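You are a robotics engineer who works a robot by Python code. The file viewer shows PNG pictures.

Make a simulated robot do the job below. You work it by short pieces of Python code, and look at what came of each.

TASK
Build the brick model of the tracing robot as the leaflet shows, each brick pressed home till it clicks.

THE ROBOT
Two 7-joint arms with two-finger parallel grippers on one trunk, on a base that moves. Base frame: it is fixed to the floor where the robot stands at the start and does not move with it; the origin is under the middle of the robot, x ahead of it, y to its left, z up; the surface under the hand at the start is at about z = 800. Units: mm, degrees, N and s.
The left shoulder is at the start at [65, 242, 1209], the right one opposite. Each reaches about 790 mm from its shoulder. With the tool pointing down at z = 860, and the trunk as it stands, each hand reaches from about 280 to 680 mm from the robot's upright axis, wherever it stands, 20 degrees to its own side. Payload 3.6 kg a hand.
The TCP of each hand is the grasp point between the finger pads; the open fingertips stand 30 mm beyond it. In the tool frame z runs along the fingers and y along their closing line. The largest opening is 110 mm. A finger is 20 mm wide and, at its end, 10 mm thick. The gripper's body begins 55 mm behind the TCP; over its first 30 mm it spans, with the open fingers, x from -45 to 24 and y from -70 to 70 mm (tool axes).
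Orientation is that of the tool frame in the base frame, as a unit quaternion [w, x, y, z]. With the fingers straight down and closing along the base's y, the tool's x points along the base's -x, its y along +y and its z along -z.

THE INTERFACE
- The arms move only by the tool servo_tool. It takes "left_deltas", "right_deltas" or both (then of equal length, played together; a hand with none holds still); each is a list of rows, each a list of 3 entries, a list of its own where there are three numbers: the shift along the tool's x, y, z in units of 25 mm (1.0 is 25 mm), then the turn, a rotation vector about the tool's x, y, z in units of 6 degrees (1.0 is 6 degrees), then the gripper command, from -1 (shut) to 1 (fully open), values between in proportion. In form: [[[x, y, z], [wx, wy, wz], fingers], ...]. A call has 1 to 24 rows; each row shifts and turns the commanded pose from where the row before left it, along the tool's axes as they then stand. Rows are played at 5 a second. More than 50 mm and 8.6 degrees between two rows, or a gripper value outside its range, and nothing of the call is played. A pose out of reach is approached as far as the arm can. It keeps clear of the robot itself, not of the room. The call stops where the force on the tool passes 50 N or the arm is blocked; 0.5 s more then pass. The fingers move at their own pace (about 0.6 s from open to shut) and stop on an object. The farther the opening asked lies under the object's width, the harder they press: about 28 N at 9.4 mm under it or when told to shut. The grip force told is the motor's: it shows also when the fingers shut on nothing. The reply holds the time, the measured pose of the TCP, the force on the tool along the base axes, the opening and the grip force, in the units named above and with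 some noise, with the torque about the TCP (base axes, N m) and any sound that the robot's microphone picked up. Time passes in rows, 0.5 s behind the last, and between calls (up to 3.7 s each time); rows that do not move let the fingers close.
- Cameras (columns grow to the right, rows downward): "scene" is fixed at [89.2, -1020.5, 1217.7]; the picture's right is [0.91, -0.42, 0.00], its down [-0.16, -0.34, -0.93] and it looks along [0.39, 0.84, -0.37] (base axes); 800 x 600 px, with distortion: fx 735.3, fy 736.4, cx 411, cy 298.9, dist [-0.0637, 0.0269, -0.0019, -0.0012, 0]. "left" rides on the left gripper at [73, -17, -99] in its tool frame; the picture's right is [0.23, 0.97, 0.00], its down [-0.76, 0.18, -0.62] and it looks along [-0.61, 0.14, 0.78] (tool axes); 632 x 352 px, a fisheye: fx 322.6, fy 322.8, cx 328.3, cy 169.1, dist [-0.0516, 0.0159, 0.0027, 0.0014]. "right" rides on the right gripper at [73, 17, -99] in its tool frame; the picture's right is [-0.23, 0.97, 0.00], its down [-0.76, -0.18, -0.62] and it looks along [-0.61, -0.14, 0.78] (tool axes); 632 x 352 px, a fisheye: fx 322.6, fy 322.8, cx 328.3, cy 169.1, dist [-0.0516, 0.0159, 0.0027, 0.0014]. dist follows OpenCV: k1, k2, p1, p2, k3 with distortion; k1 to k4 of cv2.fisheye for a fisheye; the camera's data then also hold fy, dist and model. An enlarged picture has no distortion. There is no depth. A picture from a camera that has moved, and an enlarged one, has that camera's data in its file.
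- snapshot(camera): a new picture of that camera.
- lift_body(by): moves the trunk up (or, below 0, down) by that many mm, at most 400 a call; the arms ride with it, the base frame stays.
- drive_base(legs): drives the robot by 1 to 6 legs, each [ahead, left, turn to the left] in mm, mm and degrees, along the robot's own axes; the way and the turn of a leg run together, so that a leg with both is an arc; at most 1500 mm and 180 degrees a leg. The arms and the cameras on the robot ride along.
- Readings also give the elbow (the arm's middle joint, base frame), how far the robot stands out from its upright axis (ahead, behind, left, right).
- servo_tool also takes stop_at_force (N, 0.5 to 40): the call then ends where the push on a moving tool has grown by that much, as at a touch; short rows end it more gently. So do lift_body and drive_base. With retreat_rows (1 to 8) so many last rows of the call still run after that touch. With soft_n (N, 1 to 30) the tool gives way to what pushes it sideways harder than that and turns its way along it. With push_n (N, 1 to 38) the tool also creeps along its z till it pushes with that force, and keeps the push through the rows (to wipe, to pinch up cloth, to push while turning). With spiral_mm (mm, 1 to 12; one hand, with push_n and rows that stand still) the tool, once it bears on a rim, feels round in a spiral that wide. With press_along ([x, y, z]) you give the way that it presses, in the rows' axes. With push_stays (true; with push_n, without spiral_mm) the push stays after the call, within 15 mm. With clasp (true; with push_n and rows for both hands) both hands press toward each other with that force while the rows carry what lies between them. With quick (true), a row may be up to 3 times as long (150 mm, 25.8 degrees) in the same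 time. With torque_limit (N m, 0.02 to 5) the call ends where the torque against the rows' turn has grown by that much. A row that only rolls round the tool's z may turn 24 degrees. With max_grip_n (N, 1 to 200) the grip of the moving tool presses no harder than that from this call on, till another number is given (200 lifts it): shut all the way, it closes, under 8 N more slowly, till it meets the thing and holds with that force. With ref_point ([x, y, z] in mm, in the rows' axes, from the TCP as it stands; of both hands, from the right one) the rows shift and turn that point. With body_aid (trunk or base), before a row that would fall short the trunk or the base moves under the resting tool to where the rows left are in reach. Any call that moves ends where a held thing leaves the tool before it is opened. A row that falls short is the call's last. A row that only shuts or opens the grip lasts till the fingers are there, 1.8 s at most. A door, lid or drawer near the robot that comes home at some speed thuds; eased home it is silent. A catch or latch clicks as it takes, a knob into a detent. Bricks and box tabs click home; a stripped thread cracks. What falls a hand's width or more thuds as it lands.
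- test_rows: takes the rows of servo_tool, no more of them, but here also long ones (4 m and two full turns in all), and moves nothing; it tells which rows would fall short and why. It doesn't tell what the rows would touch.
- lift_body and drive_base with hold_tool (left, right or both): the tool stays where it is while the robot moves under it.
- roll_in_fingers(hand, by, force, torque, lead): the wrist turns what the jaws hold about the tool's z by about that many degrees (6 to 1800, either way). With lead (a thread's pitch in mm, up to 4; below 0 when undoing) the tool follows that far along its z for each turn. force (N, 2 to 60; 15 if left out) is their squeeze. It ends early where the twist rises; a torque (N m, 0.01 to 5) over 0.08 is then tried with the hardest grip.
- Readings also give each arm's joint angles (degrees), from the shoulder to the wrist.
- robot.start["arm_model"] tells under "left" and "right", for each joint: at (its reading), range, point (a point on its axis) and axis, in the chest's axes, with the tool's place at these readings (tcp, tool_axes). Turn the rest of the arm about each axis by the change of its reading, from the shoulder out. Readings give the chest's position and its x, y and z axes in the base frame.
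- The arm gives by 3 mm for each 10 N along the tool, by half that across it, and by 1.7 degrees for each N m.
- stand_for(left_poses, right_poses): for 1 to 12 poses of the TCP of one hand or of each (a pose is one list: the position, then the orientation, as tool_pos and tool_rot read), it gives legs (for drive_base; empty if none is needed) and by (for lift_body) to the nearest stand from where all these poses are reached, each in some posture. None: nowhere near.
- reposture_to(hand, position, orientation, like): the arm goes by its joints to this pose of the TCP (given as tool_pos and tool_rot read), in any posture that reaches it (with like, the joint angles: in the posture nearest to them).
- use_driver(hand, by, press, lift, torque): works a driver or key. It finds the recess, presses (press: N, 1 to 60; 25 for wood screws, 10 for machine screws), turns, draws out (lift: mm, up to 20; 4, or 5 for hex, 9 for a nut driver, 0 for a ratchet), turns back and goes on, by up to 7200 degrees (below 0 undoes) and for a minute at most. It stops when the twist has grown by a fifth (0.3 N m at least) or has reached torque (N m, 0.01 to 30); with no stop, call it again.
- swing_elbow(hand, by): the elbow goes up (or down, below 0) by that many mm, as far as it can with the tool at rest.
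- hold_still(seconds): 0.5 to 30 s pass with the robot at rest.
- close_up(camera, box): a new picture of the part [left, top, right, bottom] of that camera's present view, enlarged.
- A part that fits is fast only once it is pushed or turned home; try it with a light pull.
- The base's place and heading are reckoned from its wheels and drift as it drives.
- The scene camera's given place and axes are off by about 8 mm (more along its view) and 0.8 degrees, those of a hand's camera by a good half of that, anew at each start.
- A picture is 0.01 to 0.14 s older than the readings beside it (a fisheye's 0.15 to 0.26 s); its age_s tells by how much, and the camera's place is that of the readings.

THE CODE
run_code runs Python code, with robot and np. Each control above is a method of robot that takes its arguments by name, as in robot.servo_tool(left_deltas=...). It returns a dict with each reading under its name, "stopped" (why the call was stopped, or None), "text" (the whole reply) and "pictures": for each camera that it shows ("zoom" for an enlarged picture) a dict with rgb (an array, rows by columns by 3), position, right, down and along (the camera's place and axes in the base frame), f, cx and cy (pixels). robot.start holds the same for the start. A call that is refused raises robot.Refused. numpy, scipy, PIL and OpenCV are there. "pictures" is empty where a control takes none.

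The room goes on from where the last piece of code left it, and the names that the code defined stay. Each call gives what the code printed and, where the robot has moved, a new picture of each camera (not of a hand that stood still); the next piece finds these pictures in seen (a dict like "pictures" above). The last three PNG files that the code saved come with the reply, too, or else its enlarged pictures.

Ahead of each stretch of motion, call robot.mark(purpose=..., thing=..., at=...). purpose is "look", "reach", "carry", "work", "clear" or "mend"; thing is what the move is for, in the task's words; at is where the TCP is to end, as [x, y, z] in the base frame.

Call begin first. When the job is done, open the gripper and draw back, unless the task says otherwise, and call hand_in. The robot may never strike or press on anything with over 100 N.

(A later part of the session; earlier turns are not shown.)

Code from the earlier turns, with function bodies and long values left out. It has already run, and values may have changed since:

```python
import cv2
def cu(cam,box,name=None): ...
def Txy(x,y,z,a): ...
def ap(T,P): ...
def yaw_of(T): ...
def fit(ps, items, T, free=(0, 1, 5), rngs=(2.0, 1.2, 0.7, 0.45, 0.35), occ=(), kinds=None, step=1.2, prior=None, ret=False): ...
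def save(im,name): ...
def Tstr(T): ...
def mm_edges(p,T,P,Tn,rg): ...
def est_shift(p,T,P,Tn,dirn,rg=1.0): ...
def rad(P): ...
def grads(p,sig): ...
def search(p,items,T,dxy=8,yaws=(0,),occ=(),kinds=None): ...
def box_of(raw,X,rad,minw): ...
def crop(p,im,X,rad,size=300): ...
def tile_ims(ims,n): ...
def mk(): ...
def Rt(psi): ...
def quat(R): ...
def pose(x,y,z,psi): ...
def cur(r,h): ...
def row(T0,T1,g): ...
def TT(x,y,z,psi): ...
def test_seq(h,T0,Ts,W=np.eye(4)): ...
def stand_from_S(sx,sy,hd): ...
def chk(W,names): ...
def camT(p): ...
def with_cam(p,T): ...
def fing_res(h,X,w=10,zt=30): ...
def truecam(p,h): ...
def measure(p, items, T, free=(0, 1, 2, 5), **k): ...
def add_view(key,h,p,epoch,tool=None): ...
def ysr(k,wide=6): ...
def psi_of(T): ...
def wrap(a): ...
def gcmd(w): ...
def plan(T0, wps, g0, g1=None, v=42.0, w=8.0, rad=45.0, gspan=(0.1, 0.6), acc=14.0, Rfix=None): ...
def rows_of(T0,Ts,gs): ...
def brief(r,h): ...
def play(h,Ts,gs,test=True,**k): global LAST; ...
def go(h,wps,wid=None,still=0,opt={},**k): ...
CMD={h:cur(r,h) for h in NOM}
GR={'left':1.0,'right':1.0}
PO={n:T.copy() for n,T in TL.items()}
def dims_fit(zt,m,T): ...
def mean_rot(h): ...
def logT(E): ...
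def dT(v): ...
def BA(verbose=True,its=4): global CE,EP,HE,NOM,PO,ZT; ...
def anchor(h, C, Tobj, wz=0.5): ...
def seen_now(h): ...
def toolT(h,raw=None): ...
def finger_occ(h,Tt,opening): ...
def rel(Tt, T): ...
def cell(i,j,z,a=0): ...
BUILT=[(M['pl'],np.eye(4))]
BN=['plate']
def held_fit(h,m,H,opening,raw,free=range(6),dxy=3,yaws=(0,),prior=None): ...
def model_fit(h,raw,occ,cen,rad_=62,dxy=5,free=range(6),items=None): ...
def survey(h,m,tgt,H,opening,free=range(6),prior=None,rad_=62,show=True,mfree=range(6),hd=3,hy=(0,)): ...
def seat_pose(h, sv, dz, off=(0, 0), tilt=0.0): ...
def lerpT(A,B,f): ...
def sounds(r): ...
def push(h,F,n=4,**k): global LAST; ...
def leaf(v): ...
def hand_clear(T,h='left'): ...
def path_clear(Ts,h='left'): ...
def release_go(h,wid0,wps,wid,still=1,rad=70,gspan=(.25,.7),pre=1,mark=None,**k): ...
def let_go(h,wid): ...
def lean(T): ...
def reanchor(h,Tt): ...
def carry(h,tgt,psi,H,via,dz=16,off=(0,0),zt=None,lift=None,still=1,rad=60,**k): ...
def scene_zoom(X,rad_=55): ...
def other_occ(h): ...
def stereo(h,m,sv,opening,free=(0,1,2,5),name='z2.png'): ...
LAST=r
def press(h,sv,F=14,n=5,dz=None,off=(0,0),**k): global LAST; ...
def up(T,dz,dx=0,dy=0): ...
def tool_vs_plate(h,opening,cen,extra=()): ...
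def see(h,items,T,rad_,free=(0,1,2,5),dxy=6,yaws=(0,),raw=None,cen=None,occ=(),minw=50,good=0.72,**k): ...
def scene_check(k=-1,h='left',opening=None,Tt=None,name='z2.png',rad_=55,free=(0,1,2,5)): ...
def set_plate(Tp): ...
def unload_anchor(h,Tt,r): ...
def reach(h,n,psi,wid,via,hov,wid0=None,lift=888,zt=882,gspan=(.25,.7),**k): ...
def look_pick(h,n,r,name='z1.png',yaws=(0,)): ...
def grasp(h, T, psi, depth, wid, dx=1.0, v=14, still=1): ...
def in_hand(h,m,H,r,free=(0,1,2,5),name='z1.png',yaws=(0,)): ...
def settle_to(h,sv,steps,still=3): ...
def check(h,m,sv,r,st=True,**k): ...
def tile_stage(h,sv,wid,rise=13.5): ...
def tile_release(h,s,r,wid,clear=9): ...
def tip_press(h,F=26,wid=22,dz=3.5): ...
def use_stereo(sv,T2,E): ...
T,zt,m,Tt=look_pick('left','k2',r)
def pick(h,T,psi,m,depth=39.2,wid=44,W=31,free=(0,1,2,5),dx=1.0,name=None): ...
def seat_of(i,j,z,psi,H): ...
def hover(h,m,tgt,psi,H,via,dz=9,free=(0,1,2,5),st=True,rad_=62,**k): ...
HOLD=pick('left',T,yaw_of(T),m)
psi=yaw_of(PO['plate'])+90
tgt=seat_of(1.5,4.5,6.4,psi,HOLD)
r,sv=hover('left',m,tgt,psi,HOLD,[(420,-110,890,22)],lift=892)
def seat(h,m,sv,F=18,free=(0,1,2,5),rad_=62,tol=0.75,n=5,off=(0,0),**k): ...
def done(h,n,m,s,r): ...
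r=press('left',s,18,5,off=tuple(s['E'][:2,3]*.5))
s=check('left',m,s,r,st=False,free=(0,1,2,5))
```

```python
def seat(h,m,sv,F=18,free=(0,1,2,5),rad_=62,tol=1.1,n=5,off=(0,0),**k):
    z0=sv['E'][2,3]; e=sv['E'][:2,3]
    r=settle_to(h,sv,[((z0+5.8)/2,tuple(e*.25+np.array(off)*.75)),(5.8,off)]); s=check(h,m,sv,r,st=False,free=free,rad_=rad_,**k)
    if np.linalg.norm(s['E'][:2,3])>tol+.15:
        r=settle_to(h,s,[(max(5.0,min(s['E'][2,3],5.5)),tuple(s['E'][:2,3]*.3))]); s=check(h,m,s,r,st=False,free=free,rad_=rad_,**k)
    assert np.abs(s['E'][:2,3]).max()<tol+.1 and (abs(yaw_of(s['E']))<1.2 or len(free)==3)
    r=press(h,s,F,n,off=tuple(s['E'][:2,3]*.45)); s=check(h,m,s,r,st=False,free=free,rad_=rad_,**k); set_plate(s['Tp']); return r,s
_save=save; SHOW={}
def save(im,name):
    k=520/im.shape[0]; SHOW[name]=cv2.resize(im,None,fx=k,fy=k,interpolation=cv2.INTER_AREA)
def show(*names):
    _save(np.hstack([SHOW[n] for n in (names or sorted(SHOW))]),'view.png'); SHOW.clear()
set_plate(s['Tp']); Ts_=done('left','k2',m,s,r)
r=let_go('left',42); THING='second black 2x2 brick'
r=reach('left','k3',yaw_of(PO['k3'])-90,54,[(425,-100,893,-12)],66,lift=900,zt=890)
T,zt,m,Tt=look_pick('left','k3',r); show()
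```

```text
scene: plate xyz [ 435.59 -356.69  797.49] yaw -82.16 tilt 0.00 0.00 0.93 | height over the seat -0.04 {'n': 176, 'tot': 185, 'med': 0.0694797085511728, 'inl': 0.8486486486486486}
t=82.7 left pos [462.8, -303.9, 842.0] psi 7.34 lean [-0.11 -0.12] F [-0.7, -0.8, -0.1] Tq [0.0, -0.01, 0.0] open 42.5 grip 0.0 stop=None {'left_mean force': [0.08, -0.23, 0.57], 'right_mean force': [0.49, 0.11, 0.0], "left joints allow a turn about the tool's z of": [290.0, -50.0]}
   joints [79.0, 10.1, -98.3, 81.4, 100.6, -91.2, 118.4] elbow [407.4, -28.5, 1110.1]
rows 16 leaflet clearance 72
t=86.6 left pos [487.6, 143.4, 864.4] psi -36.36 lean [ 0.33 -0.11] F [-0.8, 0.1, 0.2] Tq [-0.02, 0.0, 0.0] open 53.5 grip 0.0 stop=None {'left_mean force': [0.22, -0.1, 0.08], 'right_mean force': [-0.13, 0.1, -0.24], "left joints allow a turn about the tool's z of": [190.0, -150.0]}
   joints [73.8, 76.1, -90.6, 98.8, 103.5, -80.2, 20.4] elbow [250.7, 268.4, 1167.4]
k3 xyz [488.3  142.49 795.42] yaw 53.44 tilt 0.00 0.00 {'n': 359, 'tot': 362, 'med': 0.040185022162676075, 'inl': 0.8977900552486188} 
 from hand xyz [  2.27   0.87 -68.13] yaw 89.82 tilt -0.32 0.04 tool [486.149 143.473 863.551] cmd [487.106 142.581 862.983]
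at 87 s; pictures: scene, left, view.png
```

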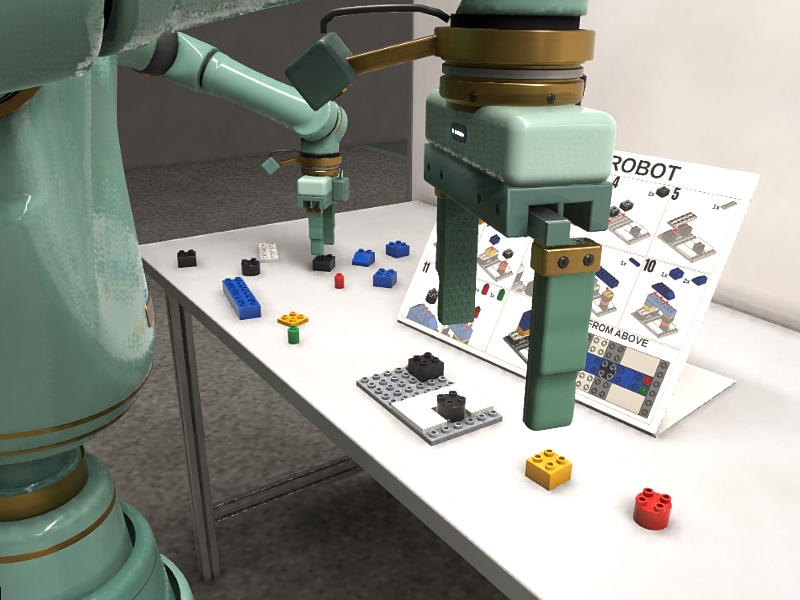

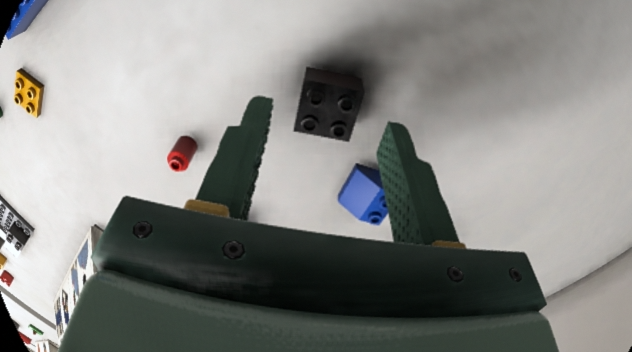

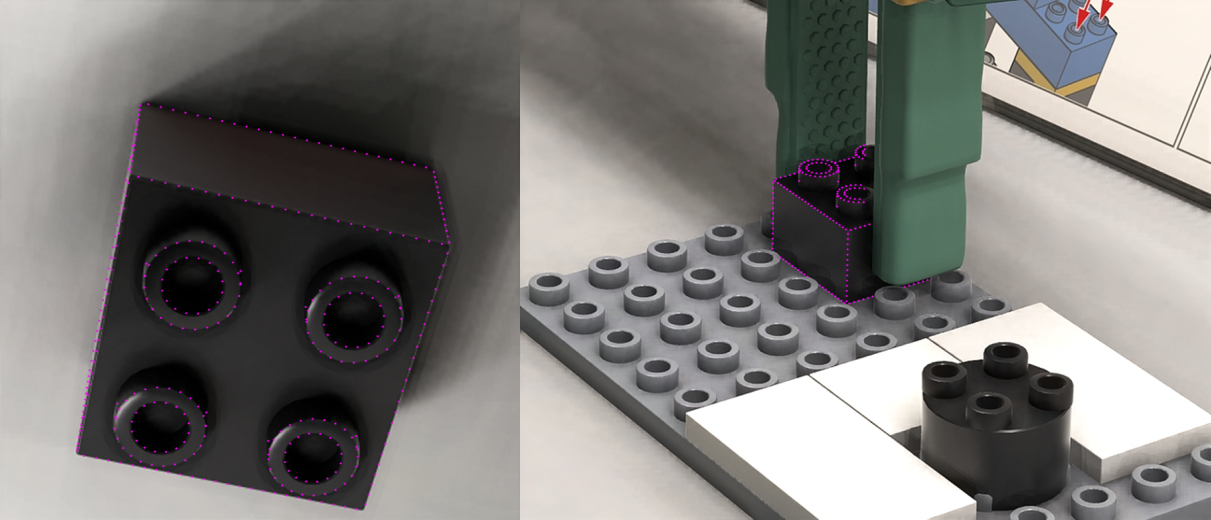

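```python
def plate_from_scene():
    occ=sum([finger_occ(h,cur(LAST,h),LAST[h+'_opening']) for h in('left','right')],[])
    zs=scene_zoom(ap(PO['plate'],[0,0,20]),85); G=up(PO['plate'],0.5,-0.4,-2.2)
    Tp=search(zs,BUILT,G,6,yaws=(-2,-1,0,1,2),occ=occ); Tp,info=fit(zs,BUILT,Tp,(0,1,5),rngs=(1,.8,.6,.4),occ=occ); print('scene: plate',Tstr(Tp),round(info['inl'],2))
    if info['inl']>.65: set_plate(up(Tp,0,0.4,2.2))
plate_from_scene()
HOLD=pick('left',T,yaw_of(T)-90,m)
psi=yaw_of(PO['plate'])+90; tgt=seat_of(1.5,0.5,6.4,psi,HOLD)
r,sv=hover('left',m,tgt,psi,HOLD,[(420,-100,890,-10)],lift=892); show()
```

```text
scene: plate xyz [ 436.73 -357.56  797.48] yaw -82.25 tilt 0.00 0.00 0.93
t=89.0 left pos [487.6, 143.0, 836.5] psi -36.98 lean [ 0.33 -0.11] F [-0.4, 0.1, -0.6] Tq [-0.02, 0.0, 0.02] open 30.5 grip 27.8 stop=None {'left_mean force': [-0.22, 0.14, 0.02], 'right_mean force': [-0.02, -0.2, -0.08], "left joints allow a turn about the tool's z of": [190.0, -150.0]}
   joints [70.3, 73.6, -91.2, 95.3, 100.7, -75.3, 17.5] elbow [256.8, 264.6, 1157.0]
in hand xyz [  0.71   0.08 -37.1 ] yaw 89.86 tilt 0.00 0.00 {'n': 286, 'tot': 286, 'med': 0.0375152202736977, 'inl': 0.9335664335664335}
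rows 16 leaflet clearance 89
t=92.8 left pos [397.5, -310.7, 851.4] psi 7.57 lean [0.11 0.12] F [0.1, 0.1, -0.4] Tq [0.03, 0.01, -0.02] open 30.3 grip 27.8 stop=None {'left_mean force': [0.03, -0.05, 0.12], 'right_mean force': [-0.16, 0.0, 0.0], "left joints allow a turn about the tool's z of": [300.0, -40.0]}
   joints [79.4, 10.2, -100.8, 94.4, 98.9, -93.0, 132.6] elbow [405.8, -29.3, 1110.7]
in hand xyz [  0.77   0.17 -37.24] yaw 89.83 tilt 0.00 0.00 {'n': 285, 'tot': 287, 'med': 0.034695569749168355, 'inl': 0.89198606271777}
plate xyz [ 436.91 -354.45  797.79] yaw -82.35 tilt -0.19 0.14 {'n': 1004, 'tot': 1047, 'med': 0.05055399854263856, 'inl': 0.9035339063992359}
part from its seat xyz [1.53 1.26 9.39] yaw -0.36 tilt -0.03 0.19
scene: plate xyz [ 436.79 -357.48  797.41] yaw -82.25 tilt 0.00 0.00 {'n': 1634, 'tot': 1695, 'med': 0.05938557374568081, 'inl': 0.8837758112094395}
stereo: part from its seat xyz [1.53 1.23 9.31] yaw -0.46 tilt -0.03 0.19 {'n': 463, 'tot': 469, 'med': 0.045349952388080934, 'inl': 0.8933901918976546}
at 93 s; pictures: scene, left, view.png
```

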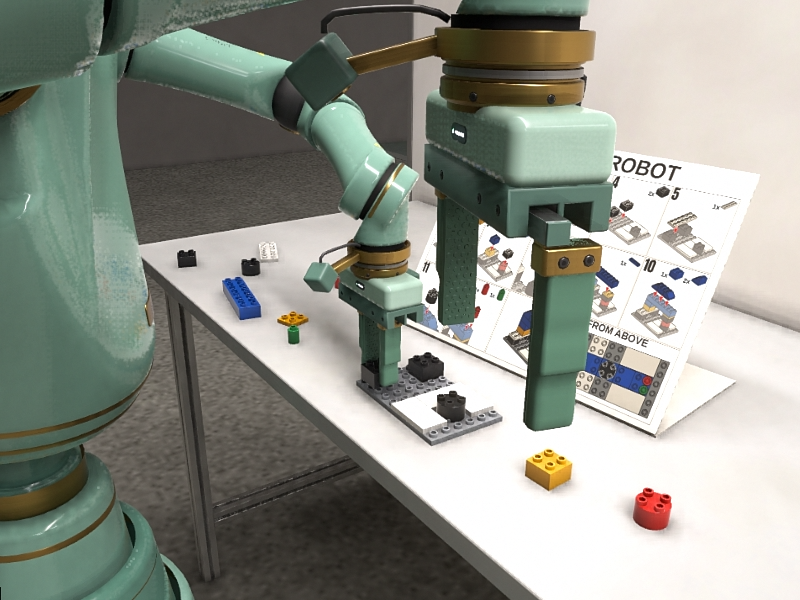

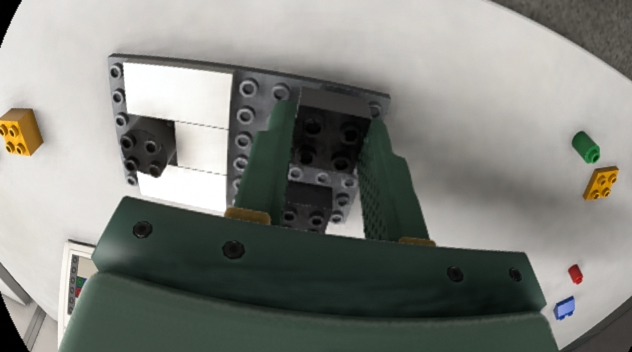

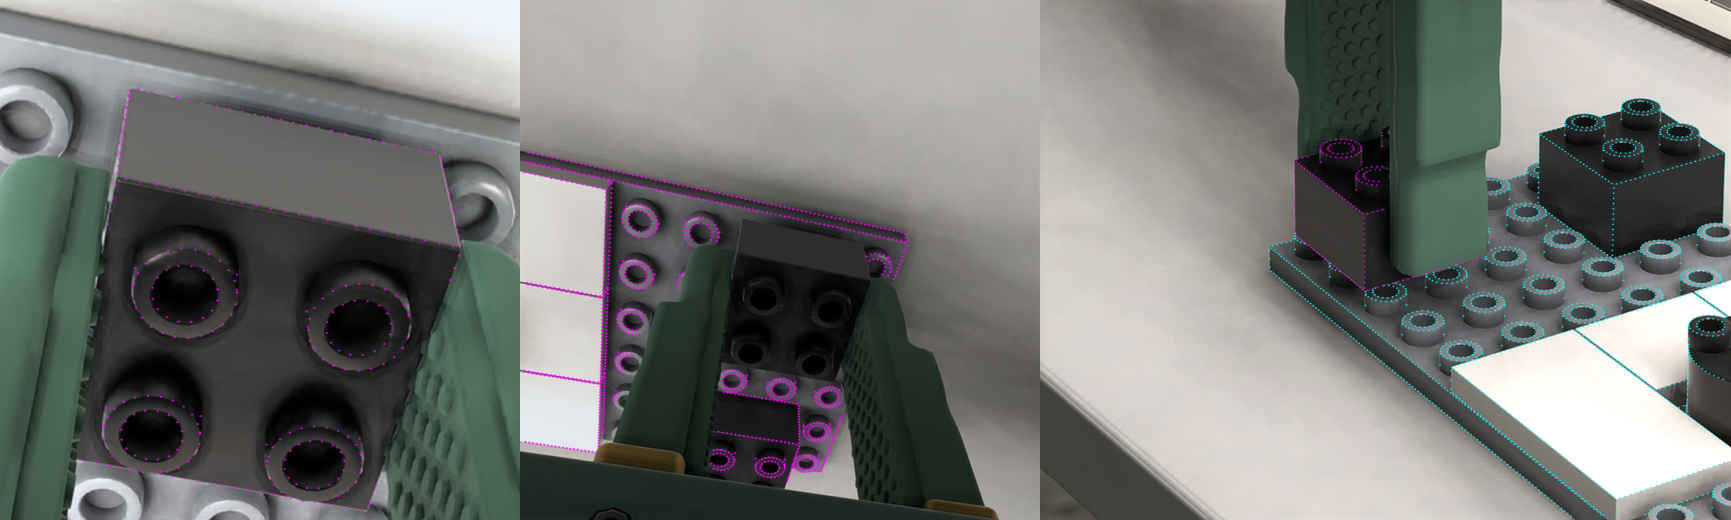

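```python
r,s=seat('left',m,sv)
Ts_=done('left','k3',m,s,r); show()
```

```text
t=93.9 left pos [400.7, -311.4, 846.6] psi 8.15 lean [0.11 0.12] F [0.0, 0.7, -0.2] Tq [0.01, 0.02, -0.01] open 30.3 grip 27.8 stop=None {'left_mean force': [-0.01, 0.0, -0.26], 'right_mean force': [-0.13, -0.05, -0.16], "left joints allow a turn about the tool's z of": [300.0, -40.0]}
   joints [79.0, 9.9, -100.8, 93.2, 98.6, -92.7, 132.2] elbow [404.7, -30.7, 1110.4]
in hand xyz [  0.76   0.16 -37.23] yaw 89.87 tilt 0.00 0.00 {'n': 284, 'tot': 287, 'med': 0.033800293720044075, 'inl': 0.9059233449477352}
plate xyz [ 437.38 -354.36  797.14] yaw -82.26 tilt -0.15 0.10 {'n': 940, 'tot': 977, 'med': 0.04520212264802298, 'inl': 0.901740020470829}
part from its seat xyz [-0.29 -0.4   5.9 ] yaw 0.14 tilt -0.04 0.24
t=95.2 left pos [399.2, -311.8, 841.0] psi 8.15 lean [0.11 0.01] F [-2.5, 3.4, 19.1] Tq [0.11, 0.1, 0.02] open 30.3 grip 27.4 stop=None {'left_mean force': [-2.24, 3.22, 14.51], 'right_mean force': [0.06, -0.2, -0.11], "left joints allow a turn about the tool's z of": [300.0, -40.0], 'heard': 'click'}
   joints [78.2, 9.6, -101.0, 92.4, 97.8, -92.2, 131.7] elbow [403.3, -31.6, 1103.4] ['heard: click']
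in hand xyz [  0.79   0.17 -37.27] yaw 89.85 tilt 0.00 0.00 {'n': 285, 'tot': 287, 'med': 0.03317064459701534, 'inl': 0.9094076655052264}
plate xyz [ 437.43 -354.34  797.81] yaw -82.16 tilt -0.12 0.02 {'n': 869, 'tot': 905, 'med': 0.046875938918133485, 'inl': 0.8795580110497238}
part from its seat xyz [0.04 0.02 0.  ] yaw -0.06 tilt 0.01 0.09
scene: plate xyz [ 437.34 -357.02  797.26] yaw -82.05 tilt 0.00 0.00 0.88 | height over the seat 0.01 {'n': 163, 'tot': 182, 'med': 0.06653092982234961, 'inl': 0.7582417582417582}
at 95 s; pictures: scene, left, view.png
```

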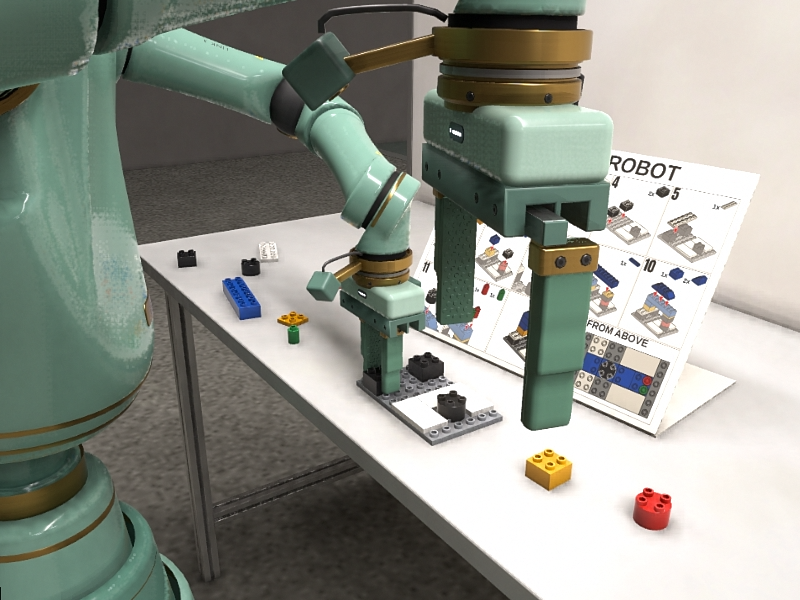

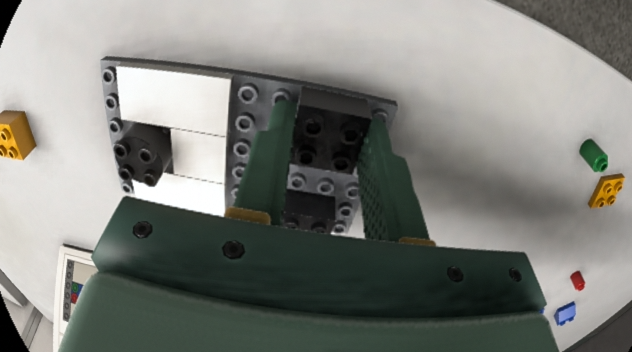

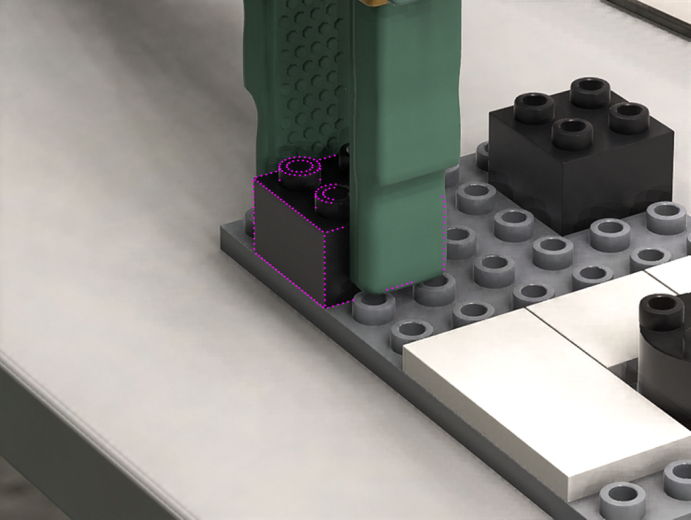

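```python
r=let_go('left',42); THING='white 2x6 plate'
r=reach('left','wplate',yaw_of(PO['wplate']),52,[(415,-50,893,30)],58,lift=902,zt=888)
T,zt,m,Tt=look_pick('left','wplate',r); plate_from_scene(); show()
```

```text
t=96.2 left pos [400.2, -312.1, 841.7] psi 8.15 lean [0.11 0.12] F [0.6, 0.6, -0.3] Tq [-0.01, -0.01, -0.03] open 42.7 grip 0.1 stop=None {'left_mean force': [0.4, 0.11, 0.5], 'right_mean force': [-0.3, -0.08, -0.01], "left joints allow a turn about the tool's z of": [300.0, -40.0]}
   joints [78.3, 9.6, -101.0, 92.5, 97.8, -92.2, 131.7] elbow [403.3, -31.6, 1103.4]
rows 19 leaflet clearance 73
t=100.7 left pos [421.8, 258.8, 855.2] psi 77.09 lean [-0.16  0.02] F [0.1, 0.0, -0.1] Tq [-0.01, -0.03, -0.02] open 51.6 grip 0.1 stop=None {'left_mean force': [-0.02, -0.29, -0.03], 'right_mean force': [0.05, -0.01, 0.32], "left joints allow a turn about the tool's z of": [280.0, -60.0]}
   joints [75.8, 91.1, -100.3, 96.5, 105.5, -68.9, 111.7] elbow [177.4, 300.4, 1199.8]
wplate xyz [419.32 262.84 796.3 ] yaw 77.46 tilt 0.00 0.00 {'n': 829, 'tot': 838, 'med': 0.04898444648293261, 'inl': 0.9403341288782816} 
 from hand xyz [  2.95   2.58 -57.4 ] yaw 0.33 tilt 0.04 -0.12 tool [421.279 259.323 853.685] cmd [419.431 261.255 854.983]
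scene: plate xyz [ 438.27 -357.03  797.48] yaw -82.27 tilt 0.00 0.00 0.9
at 101 s; pictures: scene, left, view.png
```

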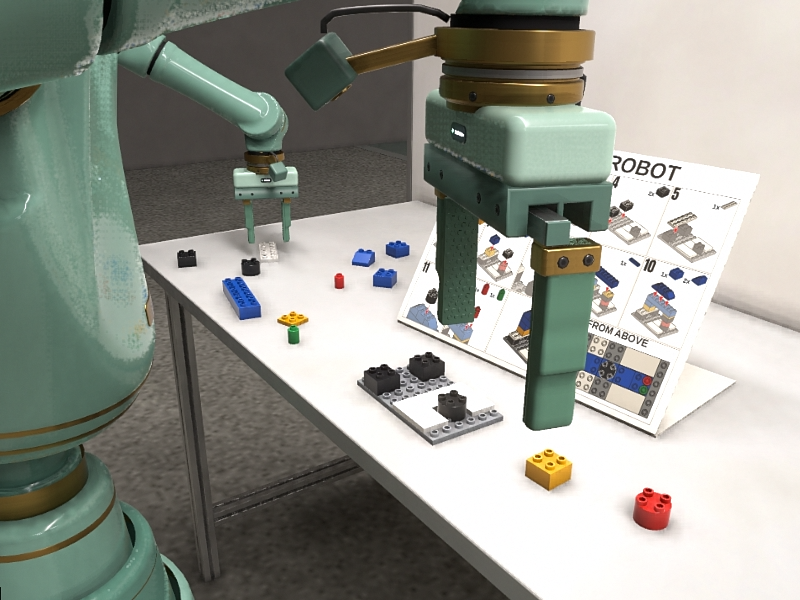

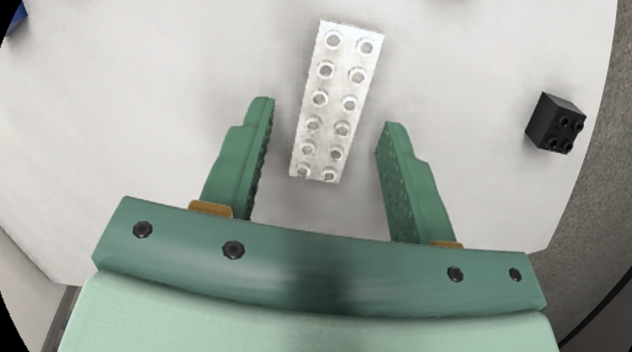

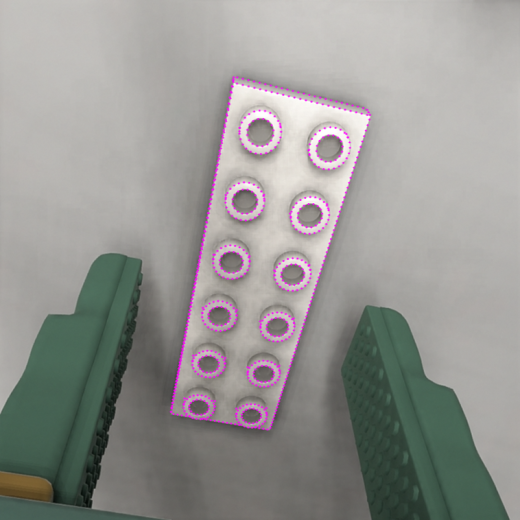

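```python
HOLD=pick('left',T,yaw_of(T),m,depth=35.2,free=range(6),wid=42)
psi=yaw_of(PO['plate'])+90; tgt=seat_of(1.5,2.5,25.6,psi,HOLD)
r,sv=hover('left',m,tgt,psi,HOLD,[(420,-50,895,35)],lift=892,zt=900,free=range(6),rad_=70,dz=10); show()
```

```text
t=102.6 left pos [418.8, 263.3, 832.8] psi 77.50 lean [-0.07  0.09] F [-0.6, 0.2, 0.6] Tq [0.07, 0.04, 0.01] open 30.7 grip 27.7 stop=None {'left_mean force': [0.18, -0.03, 0.87], 'right_mean force': [-0.02, 0.22, 0.05], "left joints allow a turn about the tool's z of": [280.0, -60.0]}
   joints [73.2, 89.3, -101.8, 94.0, 104.2, -63.8, 109.9] elbow [186.3, 292.9, 1193.4]
in hand xyz [  0.9    0.09 -35.24] yaw -0.10 tilt -0.28 -0.11 {'n': 691, 'tot': 718, 'med': 0.04504477940302334, 'inl': 0.9066852367688022}
rows 18 leaflet clearance 66
t=107.1 left pos [431.8, -306.3, 870.3] psi 8.02 lean [ 0.12 -0.11] F [1.2, -0.2, 0.1] Tq [0.02, -0.02, -0.01] open 30.7 grip 28.1 stop=None {'left_mean force': [0.41, 0.1, -0.65], 'right_mean force': [0.06, -0.02, -0.03], "left joints allow a turn about the tool's z of": [300.0, -50.0]}
   joints [82.6, 11.2, -99.2, 90.7, 103.2, -93.7, 127.7] elbow [408.7, -25.1, 1125.5]
in hand xyz [  0.58   0.   -34.79] yaw -0.02 tilt 0.13 -0.20 {'n': 681, 'tot': 718, 'med': 0.045686415459814465, 'inl': 0.9080779944289693}
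plate xyz [ 438.37 -353.48  797.14] yaw -82.33 tilt -0.14 0.02 {'n': 1114, 'tot': 1230, 'med': 0.0646097405708502, 'inl': 0.7837398373983739}
part from its seat xyz [ 0.78  0.21 12.93] yaw 0.24 tilt 0.02 -0.13
scene: plate xyz [ 438.28 -357.07  797.54] yaw -82.28 tilt 0.00 0.00 {'n': 1700, 'tot': 1759, 'med': 0.07330219166965693, 'inl': 0.8618533257532689}
stereo: part from its seat xyz [ 0.88  0.27 12.6 ] yaw 0.28 tilt 0.02 -0.13 {'n': 1207, 'tot': 1273, 'med': 0.08422927894893904, 'inl': 0.7619795758051846}
at 107 s; pictures: scene, left, view.png
```

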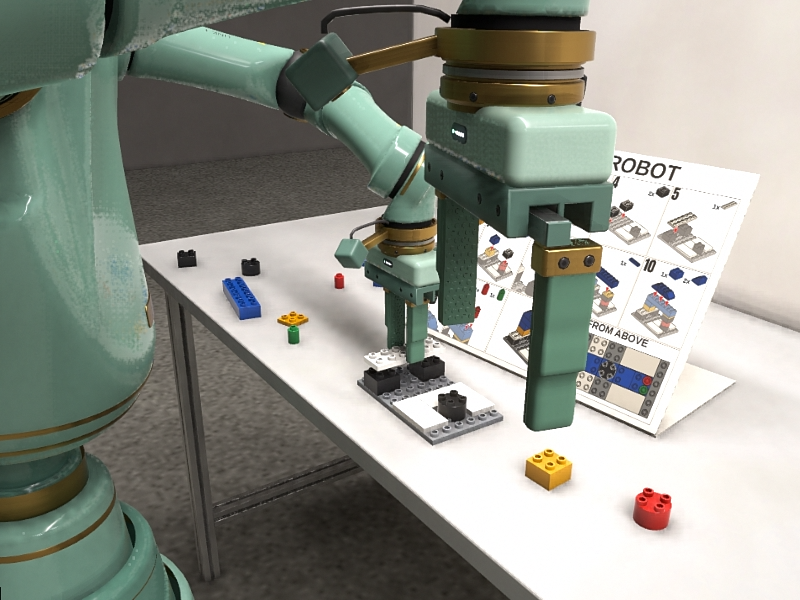

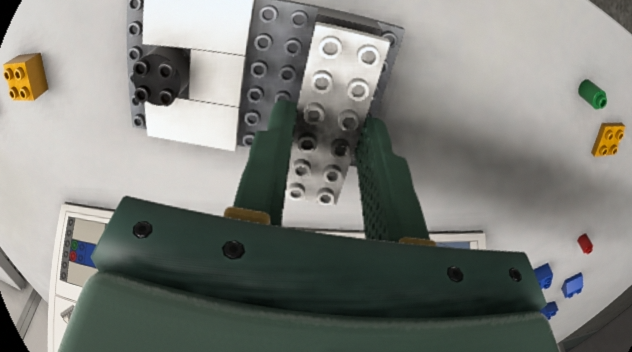

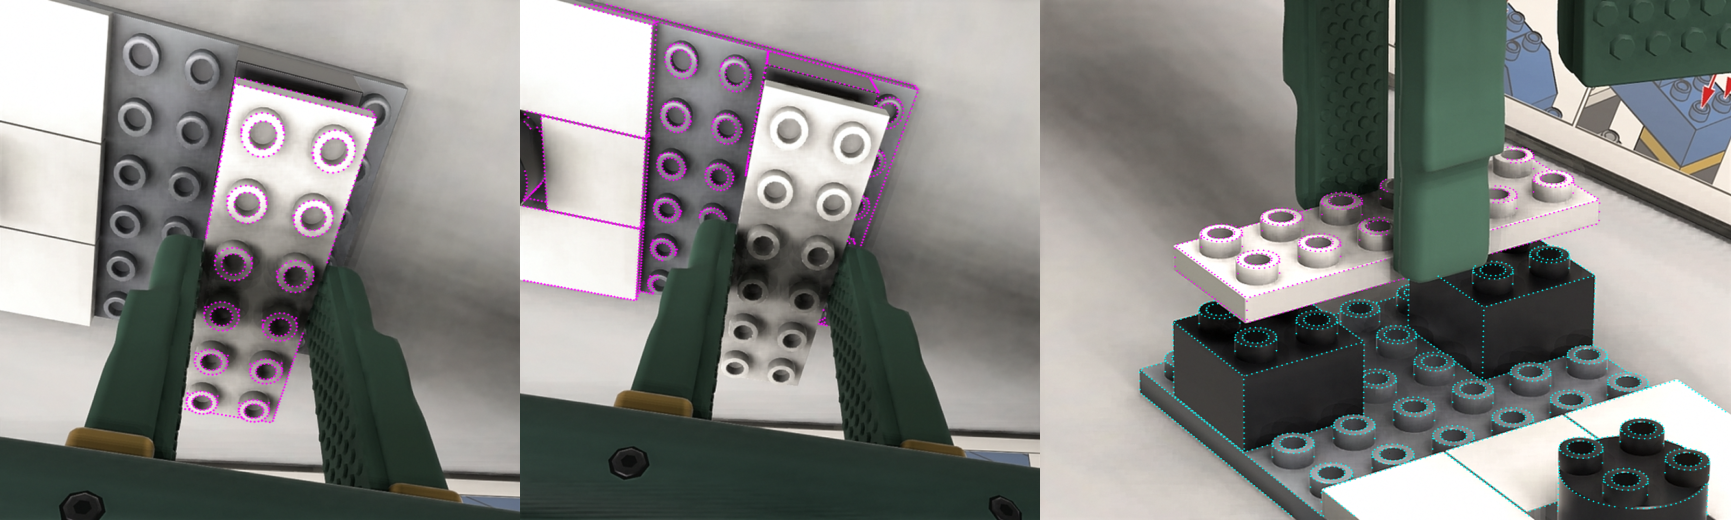

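```python
r,s=seat('left',m,sv,F=27,free=range(6),rad_=70,n=6)
Ts_=done('left','wplate',m,s,r); show()
```

```text
t=108.2 left pos [433.3, -305.9, 862.4] psi 7.45 lean [0.11 0.01] F [-0.2, -0.9, -0.3] Tq [-0.01, -0.05, 0.03] open 30.7 grip 27.7 stop=None {'left_mean force': [-0.13, -0.38, 0.32], 'right_mean force': [0.11, -0.09, 0.14], "left joints allow a turn about the tool's z of": [300.0, -50.0]}
   joints [81.7, 10.9, -99.4, 89.9, 102.2, -93.1, 126.5] elbow [410.8, -25.4, 1118.4]
in hand xyz [  0.56   0.   -34.77] yaw -0.01 tilt 0.13 -0.15 {'n': 676, 'tot': 718, 'med': 0.05144010851548138, 'inl': 0.8676880222841226}
plate xyz [ 438.1  -354.42  797.64] yaw -82.26 tilt -0.04 -0.06 {'n': 1098, 'tot': 1213, 'med': 0.0620544858015231, 'inl': 0.8186314921681781}
part from its seat xyz [0.27 0.22 4.9 ] yaw -0.26 tilt 0.07 -0.17
t=109.6 left pos [431.6, -306.6, 858.1] psi 7.80 lean [ 0.02 -0.23] F [-1.7, 5.1, 26.1] Tq [0.2, 0.06, -0.1] open 30.7 grip 27.7 stop=None {'left_mean force': [-1.0, 3.4, 20.65], 'right_mean force': [-0.15, -0.03, 0.19], "left joints allow a turn about the tool's z of": [300.0, -50.0], 'heard': 'click'}
   joints [81.0, 10.5, -99.6, 88.7, 101.5, -92.7, 126.1] elbow [407.6, -26.0, 1118.8] ['heard: click']
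in hand xyz [  0.65   0.06 -34.69] yaw -0.10 tilt 0.28 0.05 {'n': 677, 'tot': 718, 'med': 0.05531905167652418, 'inl': 0.9066852367688022}
plate xyz [ 438.8  -354.79  797.22] yaw -82.44 tilt -0.11 -0.18 {'n': 1092, 'tot': 1212, 'med': 0.06552507135194713, 'inl': 0.8341584158415841}
part from its seat xyz [-0.04 -0.15 -0.01] yaw 0.07 tilt -0.06 0.17
scene: plate xyz [ 438.04 -357.04  797.71] yaw -82.41 tilt 0.00 0.00 0.9 | height over the seat -0.10 {'n': 542, 'tot': 565, 'med': 0.06120952690892441, 'inl': 0.8955752212389381}
at 110 s; pictures: scene, left, view.png
```

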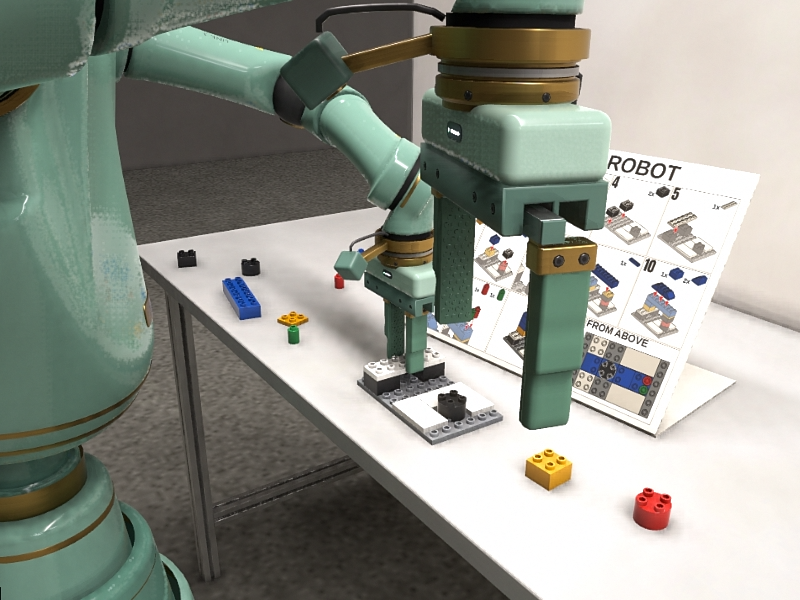

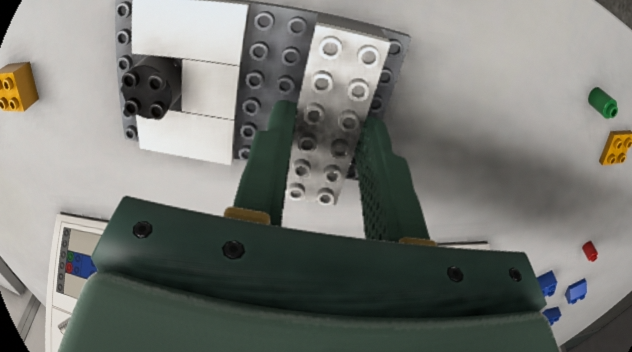

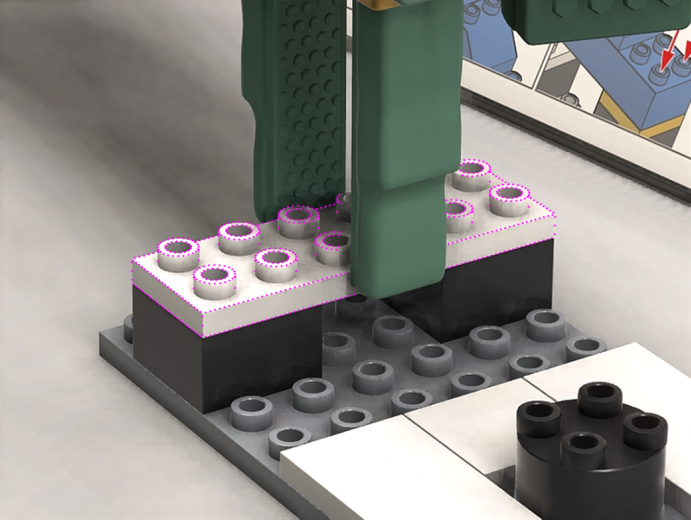

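```python
def reach_plan(h,n,psi,wid,via,hov,lift=888,zt=882,gspan=(.25,.7),**k):
    P=PO[n]; x,y,z=CMD[h][:3,3]; p0=psi_of(CMD[h]); p0+=360*np.round(((via[0][3] if via else psi)-p0)/360)
    wps=([(x,y,lift,p0)] if lift else [])+list(via)+[(P[0,3],P[1,3],zt,psi),(P[0,3],P[1,3],ZT+hov,psi)]
    Ts,gs=plan(CMD[h],wps,GR[h],gcmd(wid),rad=60,gspan=gspan,**k); c=path_clear(Ts,h); print(h,'rows',len(Ts),'leaflet clearance',round(c)); assert c>22
    return Ts,gs
def play2(pl,still=3):
    global LAST
    n=max(len(v[0]) for v in pl.values())+still; rows={}
    for h,(Ts,gs) in pl.items(): rows[h+'_deltas']=rows_of(CMD[h],Ts+[Ts[-1]]*(n-len(Ts)),gs+[gs[-1]]*(n-len(gs)))
    assert n<=24; t=robot.test_rows(**rows)['text']; assert 'every row' in t,t
    r=robot.servo_tool(**rows); LAST=r
    for h,(Ts,gs) in pl.items(): CMD[h]=Ts[-1]; GR[h]=gs[-1]; print(brief(r,h))
    return r
r=let_go('left',42)
reanchor('right',cur(r,'right')); THING='red round brick'
pl={'left':reach_plan('left','k1',yaw_of(PO['k1']),54,[(400,0,895,0)],68,lift=912,zt=890),
    'right':reach_plan('right','rround',yaw_of(PO['rround']),58,[],72,lift=None,zt=930,v=30)}
robot.mark(purpose='reach',thing='red round brick (the left hand goes to the black 2x2 brick of step 7)',at=[PO['rround'][0,3],PO['rround'][1,3],ZT+39])
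r=play2(pl)
T,zt,m,Tt=look_pick('right','rround',r,yaws=(-3,0,3)); plate_from_scene(); show()
```

```text
t=111.3 left pos [433.6, -307.0, 857.2] psi 7.80 lean [-0.1  -0.24] F [-0.7, -0.6, 0.7] Tq [-0.01, -0.04, 0.01] open 41.6 grip 0.1 stop=None {'left_mean force': [-0.23, -0.04, 0.16], 'right_mean force': [-0.45, 0.53, 0.16], "left joints allow a turn about the tool's z of": [300.0, -50.0]}
   joints [81.2, 10.5, -99.6, 88.8, 101.6, -92.7, 126.2] elbow [410.9, -26.8, 1118.8]
left rows 19 leaflet clearance 101
right rows 14 leaflet clearance 132
t=115.8 left pos [271.4, 262.1, 865.6] psi -8.49 lean [0.13 0.22] F [-0.5, -0.9, -0.3] Tq [0.01, -0.02, -0.03] open 53.6 grip 0.1 stop=None {'left_mean force': [-0.11, 0.03, -0.23], 'right_mean force': [-0.2, 0.0, 0.07], "left joints allow a turn about the tool's z of": [190.0, -140.0], "right joints allow a turn about the tool's z of": [150.0, -190.0]}
   joints [77.4, 116.2, -110.8, 120.6, 93.3, -61.4, 24.6] elbow [47.6, 301.4, 1234.2]
t=115.8 right pos [525.0, -630.8, 868.1] psi 28.02 lean [-0.03  0.11] F [0.6, 0.2, 0.0] Tq [-0.02, -0.03, 0.03] open 57.9 grip 0.2 stop=None {'left_mean force': [-0.11, 0.03, -0.23], 'right_mean force': [-0.2, 0.0, 0.07], "left joints allow a turn about the tool's z of": [190.0, -140.0], "right joints allow a turn about the tool's z of": [150.0, -190.0]}
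   joints [55.9, 27.5, -36.1, 65.8, 86.2, -122.0, 21.6] elbow [238.5, -649.1, 1039.1]
rround xyz [ 526.48 -629.75  798.58] yaw 28.00 tilt 0.00 0.00 {'n': 305, 'tot': 306, 'med': 0.03202769859657402, 'inl': 0.9738562091503268} 
 from hand xyz [  0.45  -0.22 -71.62] yaw 0.08 tilt -0.08 -0.02 tool [ 526.076 -629.74   870.2  ] cmd [ 525.134 -632.91   868.983]
scene: plate xyz [ 439.34 -357.62  797.48] yaw -82.38 tilt 0.00 0.00 0.34
at 116 s; pictures: scene, right, left, view.png
```

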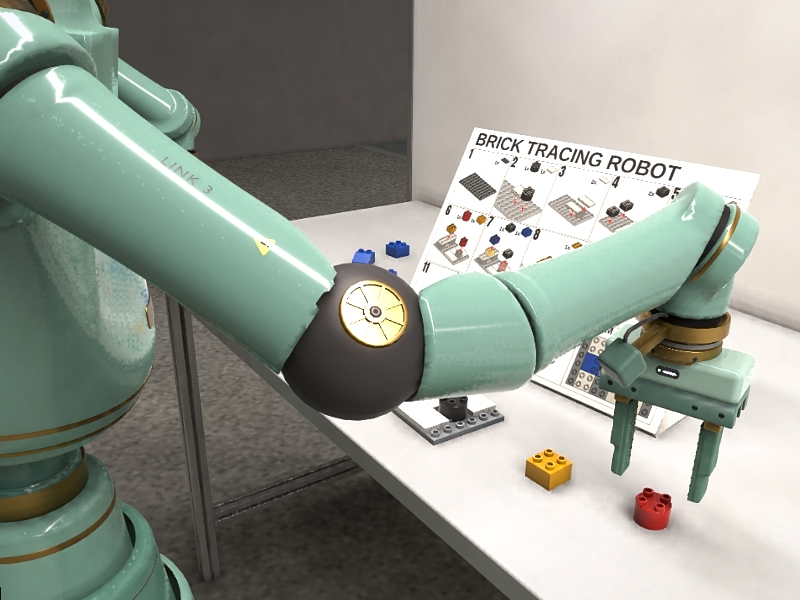

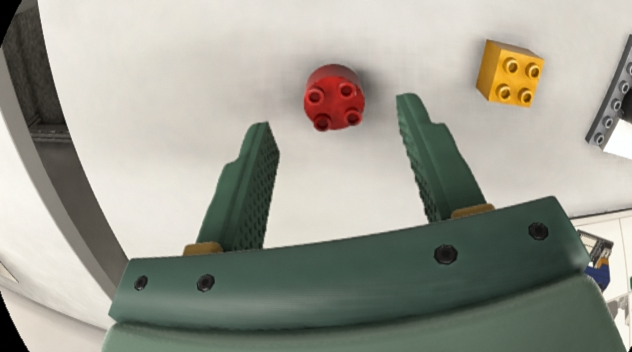

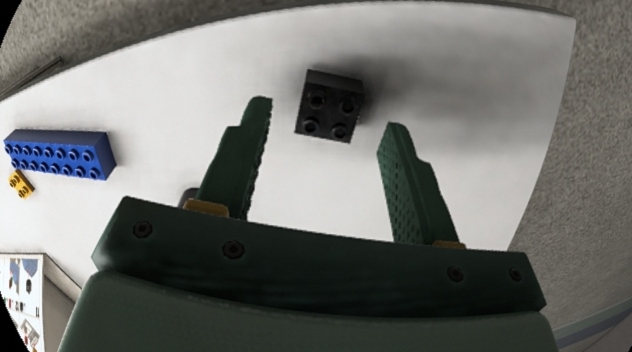

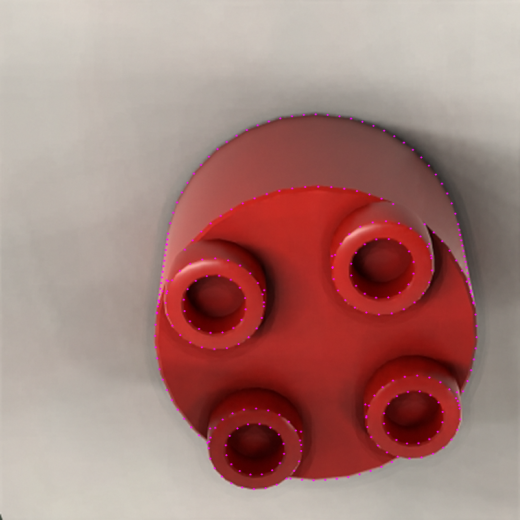

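```python
set_plate(Txy(439.7,-355.4,ZT,-82.38))
HOLD=pick('right',T,yaw_of(T),m,depth=39.5,W=30.4,wid=46,free=range(6))
z=cu('scene',[600,455,720,545]); save(z['rgb'],'a')
psi=yaw_of(PO['plate'])+90; tgt=seat_of(7.5,2.5,25.6,psi,HOLD)
r,sv=hover('right',m,tgt,psi,HOLD,[],lift=895,zt=900,free=range(6),dz=12,st=False); show()
```

```text
t=118.1 right pos [524.8, -632.3, 837.9] psi 28.02 lean [-0.08  0.33] F [-0.4, -0.5, -0.4] Tq [-0.02, 0.0, -0.01] open 30.2 grip 28.5 stop=None {'left_mean force': [-0.03, 0.17, 0.08], 'right_mean force': [-0.01, 0.21, 0.05], "right joints allow a turn about the tool's z of": [160.0, -180.0]}
   joints [54.7, 26.0, -36.7, 61.0, 81.2, -115.4, 15.9] elbow [233.8, -641.9, 1028.6]
in hand xyz [  0.73  -0.25 -39.98] yaw -0.01 tilt -0.20 0.04 {'n': 266, 'tot': 268, 'med': 0.03573406587468606, 'inl': 0.9216417910447762}
rows 10 leaflet clearance 124
t=120.8 right pos [446.5, -404.4, 875.7] psi 7.68 lean [0.1  0.24] F [0.9, 0.2, 0.1] Tq [-0.03, -0.01, 0.02] open 30.2 grip 28.1 stop=None {'left_mean force': [-0.38, -0.06, -0.42], 'right_mean force': [-0.14, 0.15, 0.09], "right joints allow a turn about the tool's z of": [80.0, -270.0]}
   joints [52.2, 19.2, -55.9, 95.7, 98.0, -134.3, 90.2] elbow [239.0, -602.0, 1009.7]
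in hand xyz [  0.75  -0.26 -39.91] yaw 0.05 tilt -0.19 -0.02 {'n': 268, 'tot': 268, 'med': 0.029790564036355594, 'inl': 0.9253731343283582}
plate xyz [ 441.07 -355.9   797.97] yaw -82.37 tilt 0.01 -0.21 {'n': 1157, 'tot': 1188, 'med': 0.05091571098414338, 'inl': 0.9191919191919192}
part from its seat xyz [-1.03 -1.56 12.34] yaw 0.16 tilt -0.08 -0.13
at 121 s; pictures: scene, right, view.png
```

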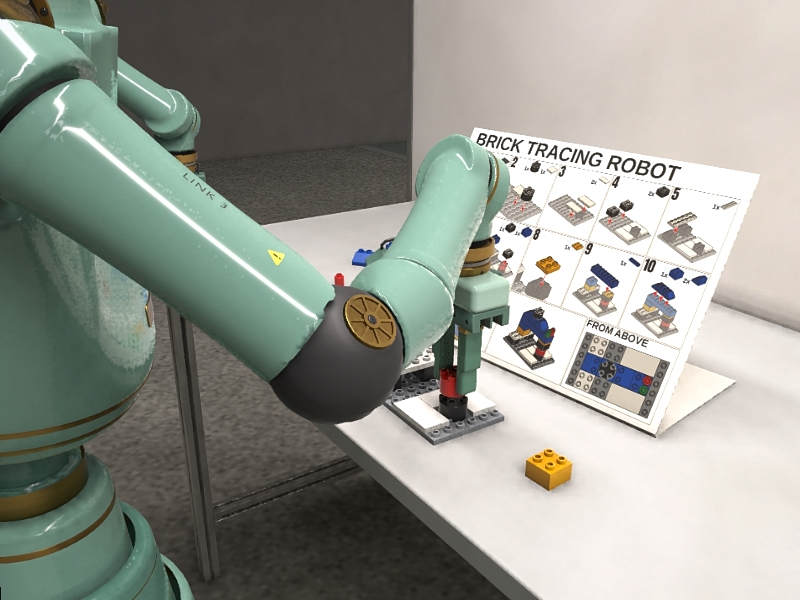

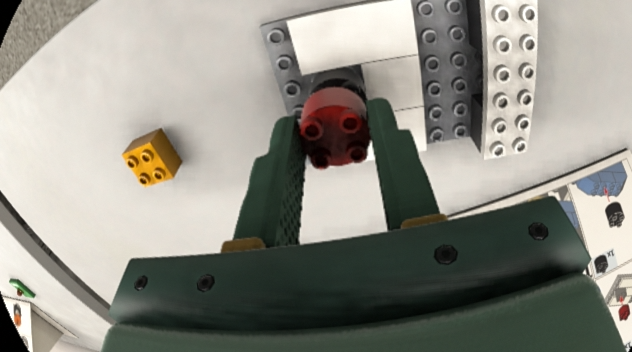

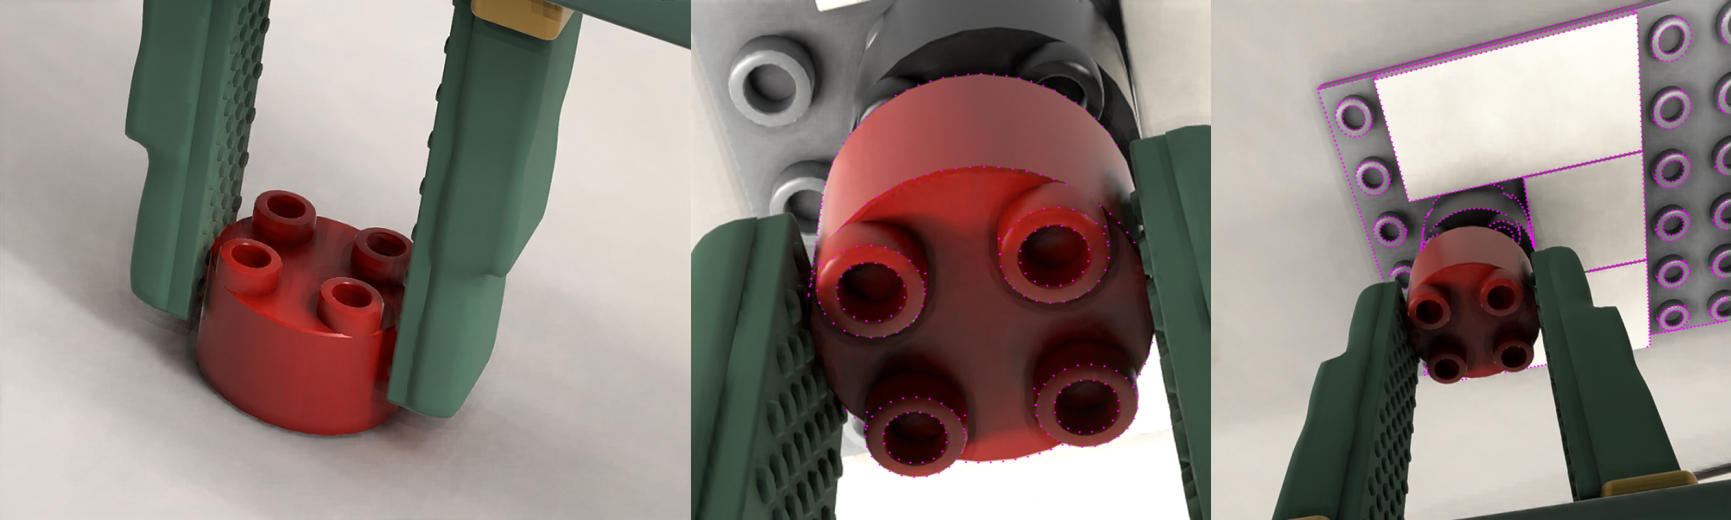

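```python
r,s=seat('right',m,sv,F=18,free=range(6))
Ts_=done('right','rround',m,s,r); show()
```

```text
t=121.9 right pos [445.6, -401.9, 867.0] psi 7.80 lean [0.1  0.24] F [0.0, 0.7, -0.1] Tq [0.0, 0.02, 0.0] open 30.2 grip 27.9 stop=None {'left_mean force': [0.25, 0.12, 0.24], 'right_mean force': [0.07, 0.2, -0.51], "right joints allow a turn about the tool's z of": [80.0, -260.0]}
   joints [51.4, 18.6, -55.8, 94.9, 96.0, -133.2, 88.8] elbow [237.8, -597.4, 1005.3]
in hand xyz [  0.76  -0.26 -39.91] yaw 0.03 tilt -0.20 -0.04 {'n': 268, 'tot': 268, 'med': 0.029230083028099263, 'inl': 0.9216417910447762}
plate xyz [ 441.07 -355.2   798.03] yaw -82.36 tilt -0.08 -0.14 {'n': 1119, 'tot': 1148, 'med': 0.05197482223214653, 'inl': 0.9337979094076655}
part from its seat xyz [-0.42  0.19  4.92] yaw 0.17 tilt -0.02 -0.08
t=123.1 right pos [445.6, -403.1, 863.9] psi 7.68 lean [0.11 0.12] F [-2.3, 1.0, 18.3] Tq [-0.08, 0.14, 0.18] open 30.2 grip 28.0 stop=None {'left_mean force': [-0.24, -0.14, -0.1], 'right_mean force': [-1.72, -0.07, 13.62], "right joints allow a turn about the tool's z of": [80.0, -250.0], 'heard': 'click'}
   joints [50.8, 18.4, -55.5, 93.9, 94.4, -131.9, 87.2] elbow [234.7, -594.3, 1000.2] ['heard: click']
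in hand xyz [  0.83  -0.27 -40.02] yaw 0.05 tilt -0.22 -0.03 {'n': 266, 'tot': 268, 'med': 0.03284429848260852, 'inl': 0.9104477611940298}
plate xyz [ 441.79 -353.64  798.47] yaw -82.46 tilt 0.12 -0.13 {'n': 1081, 'tot': 1103, 'med': 0.05518017872882595, 'inl': 0.9256572982774252}
part from its seat xyz [ 0.17  0.03 -0.24] yaw 0.10 tilt -0.18 -0.05
scene: plate xyz [ 439.04 -358.47  797.99] yaw -82.40 tilt 0.00 0.00 0.78 | height over the seat -0.06 {'n': 169, 'tot': 170, 'med': 0.09813052627610173, 'inl': 0.8823529411764706}
at 123 s; pictures: scene, right, view.png
```

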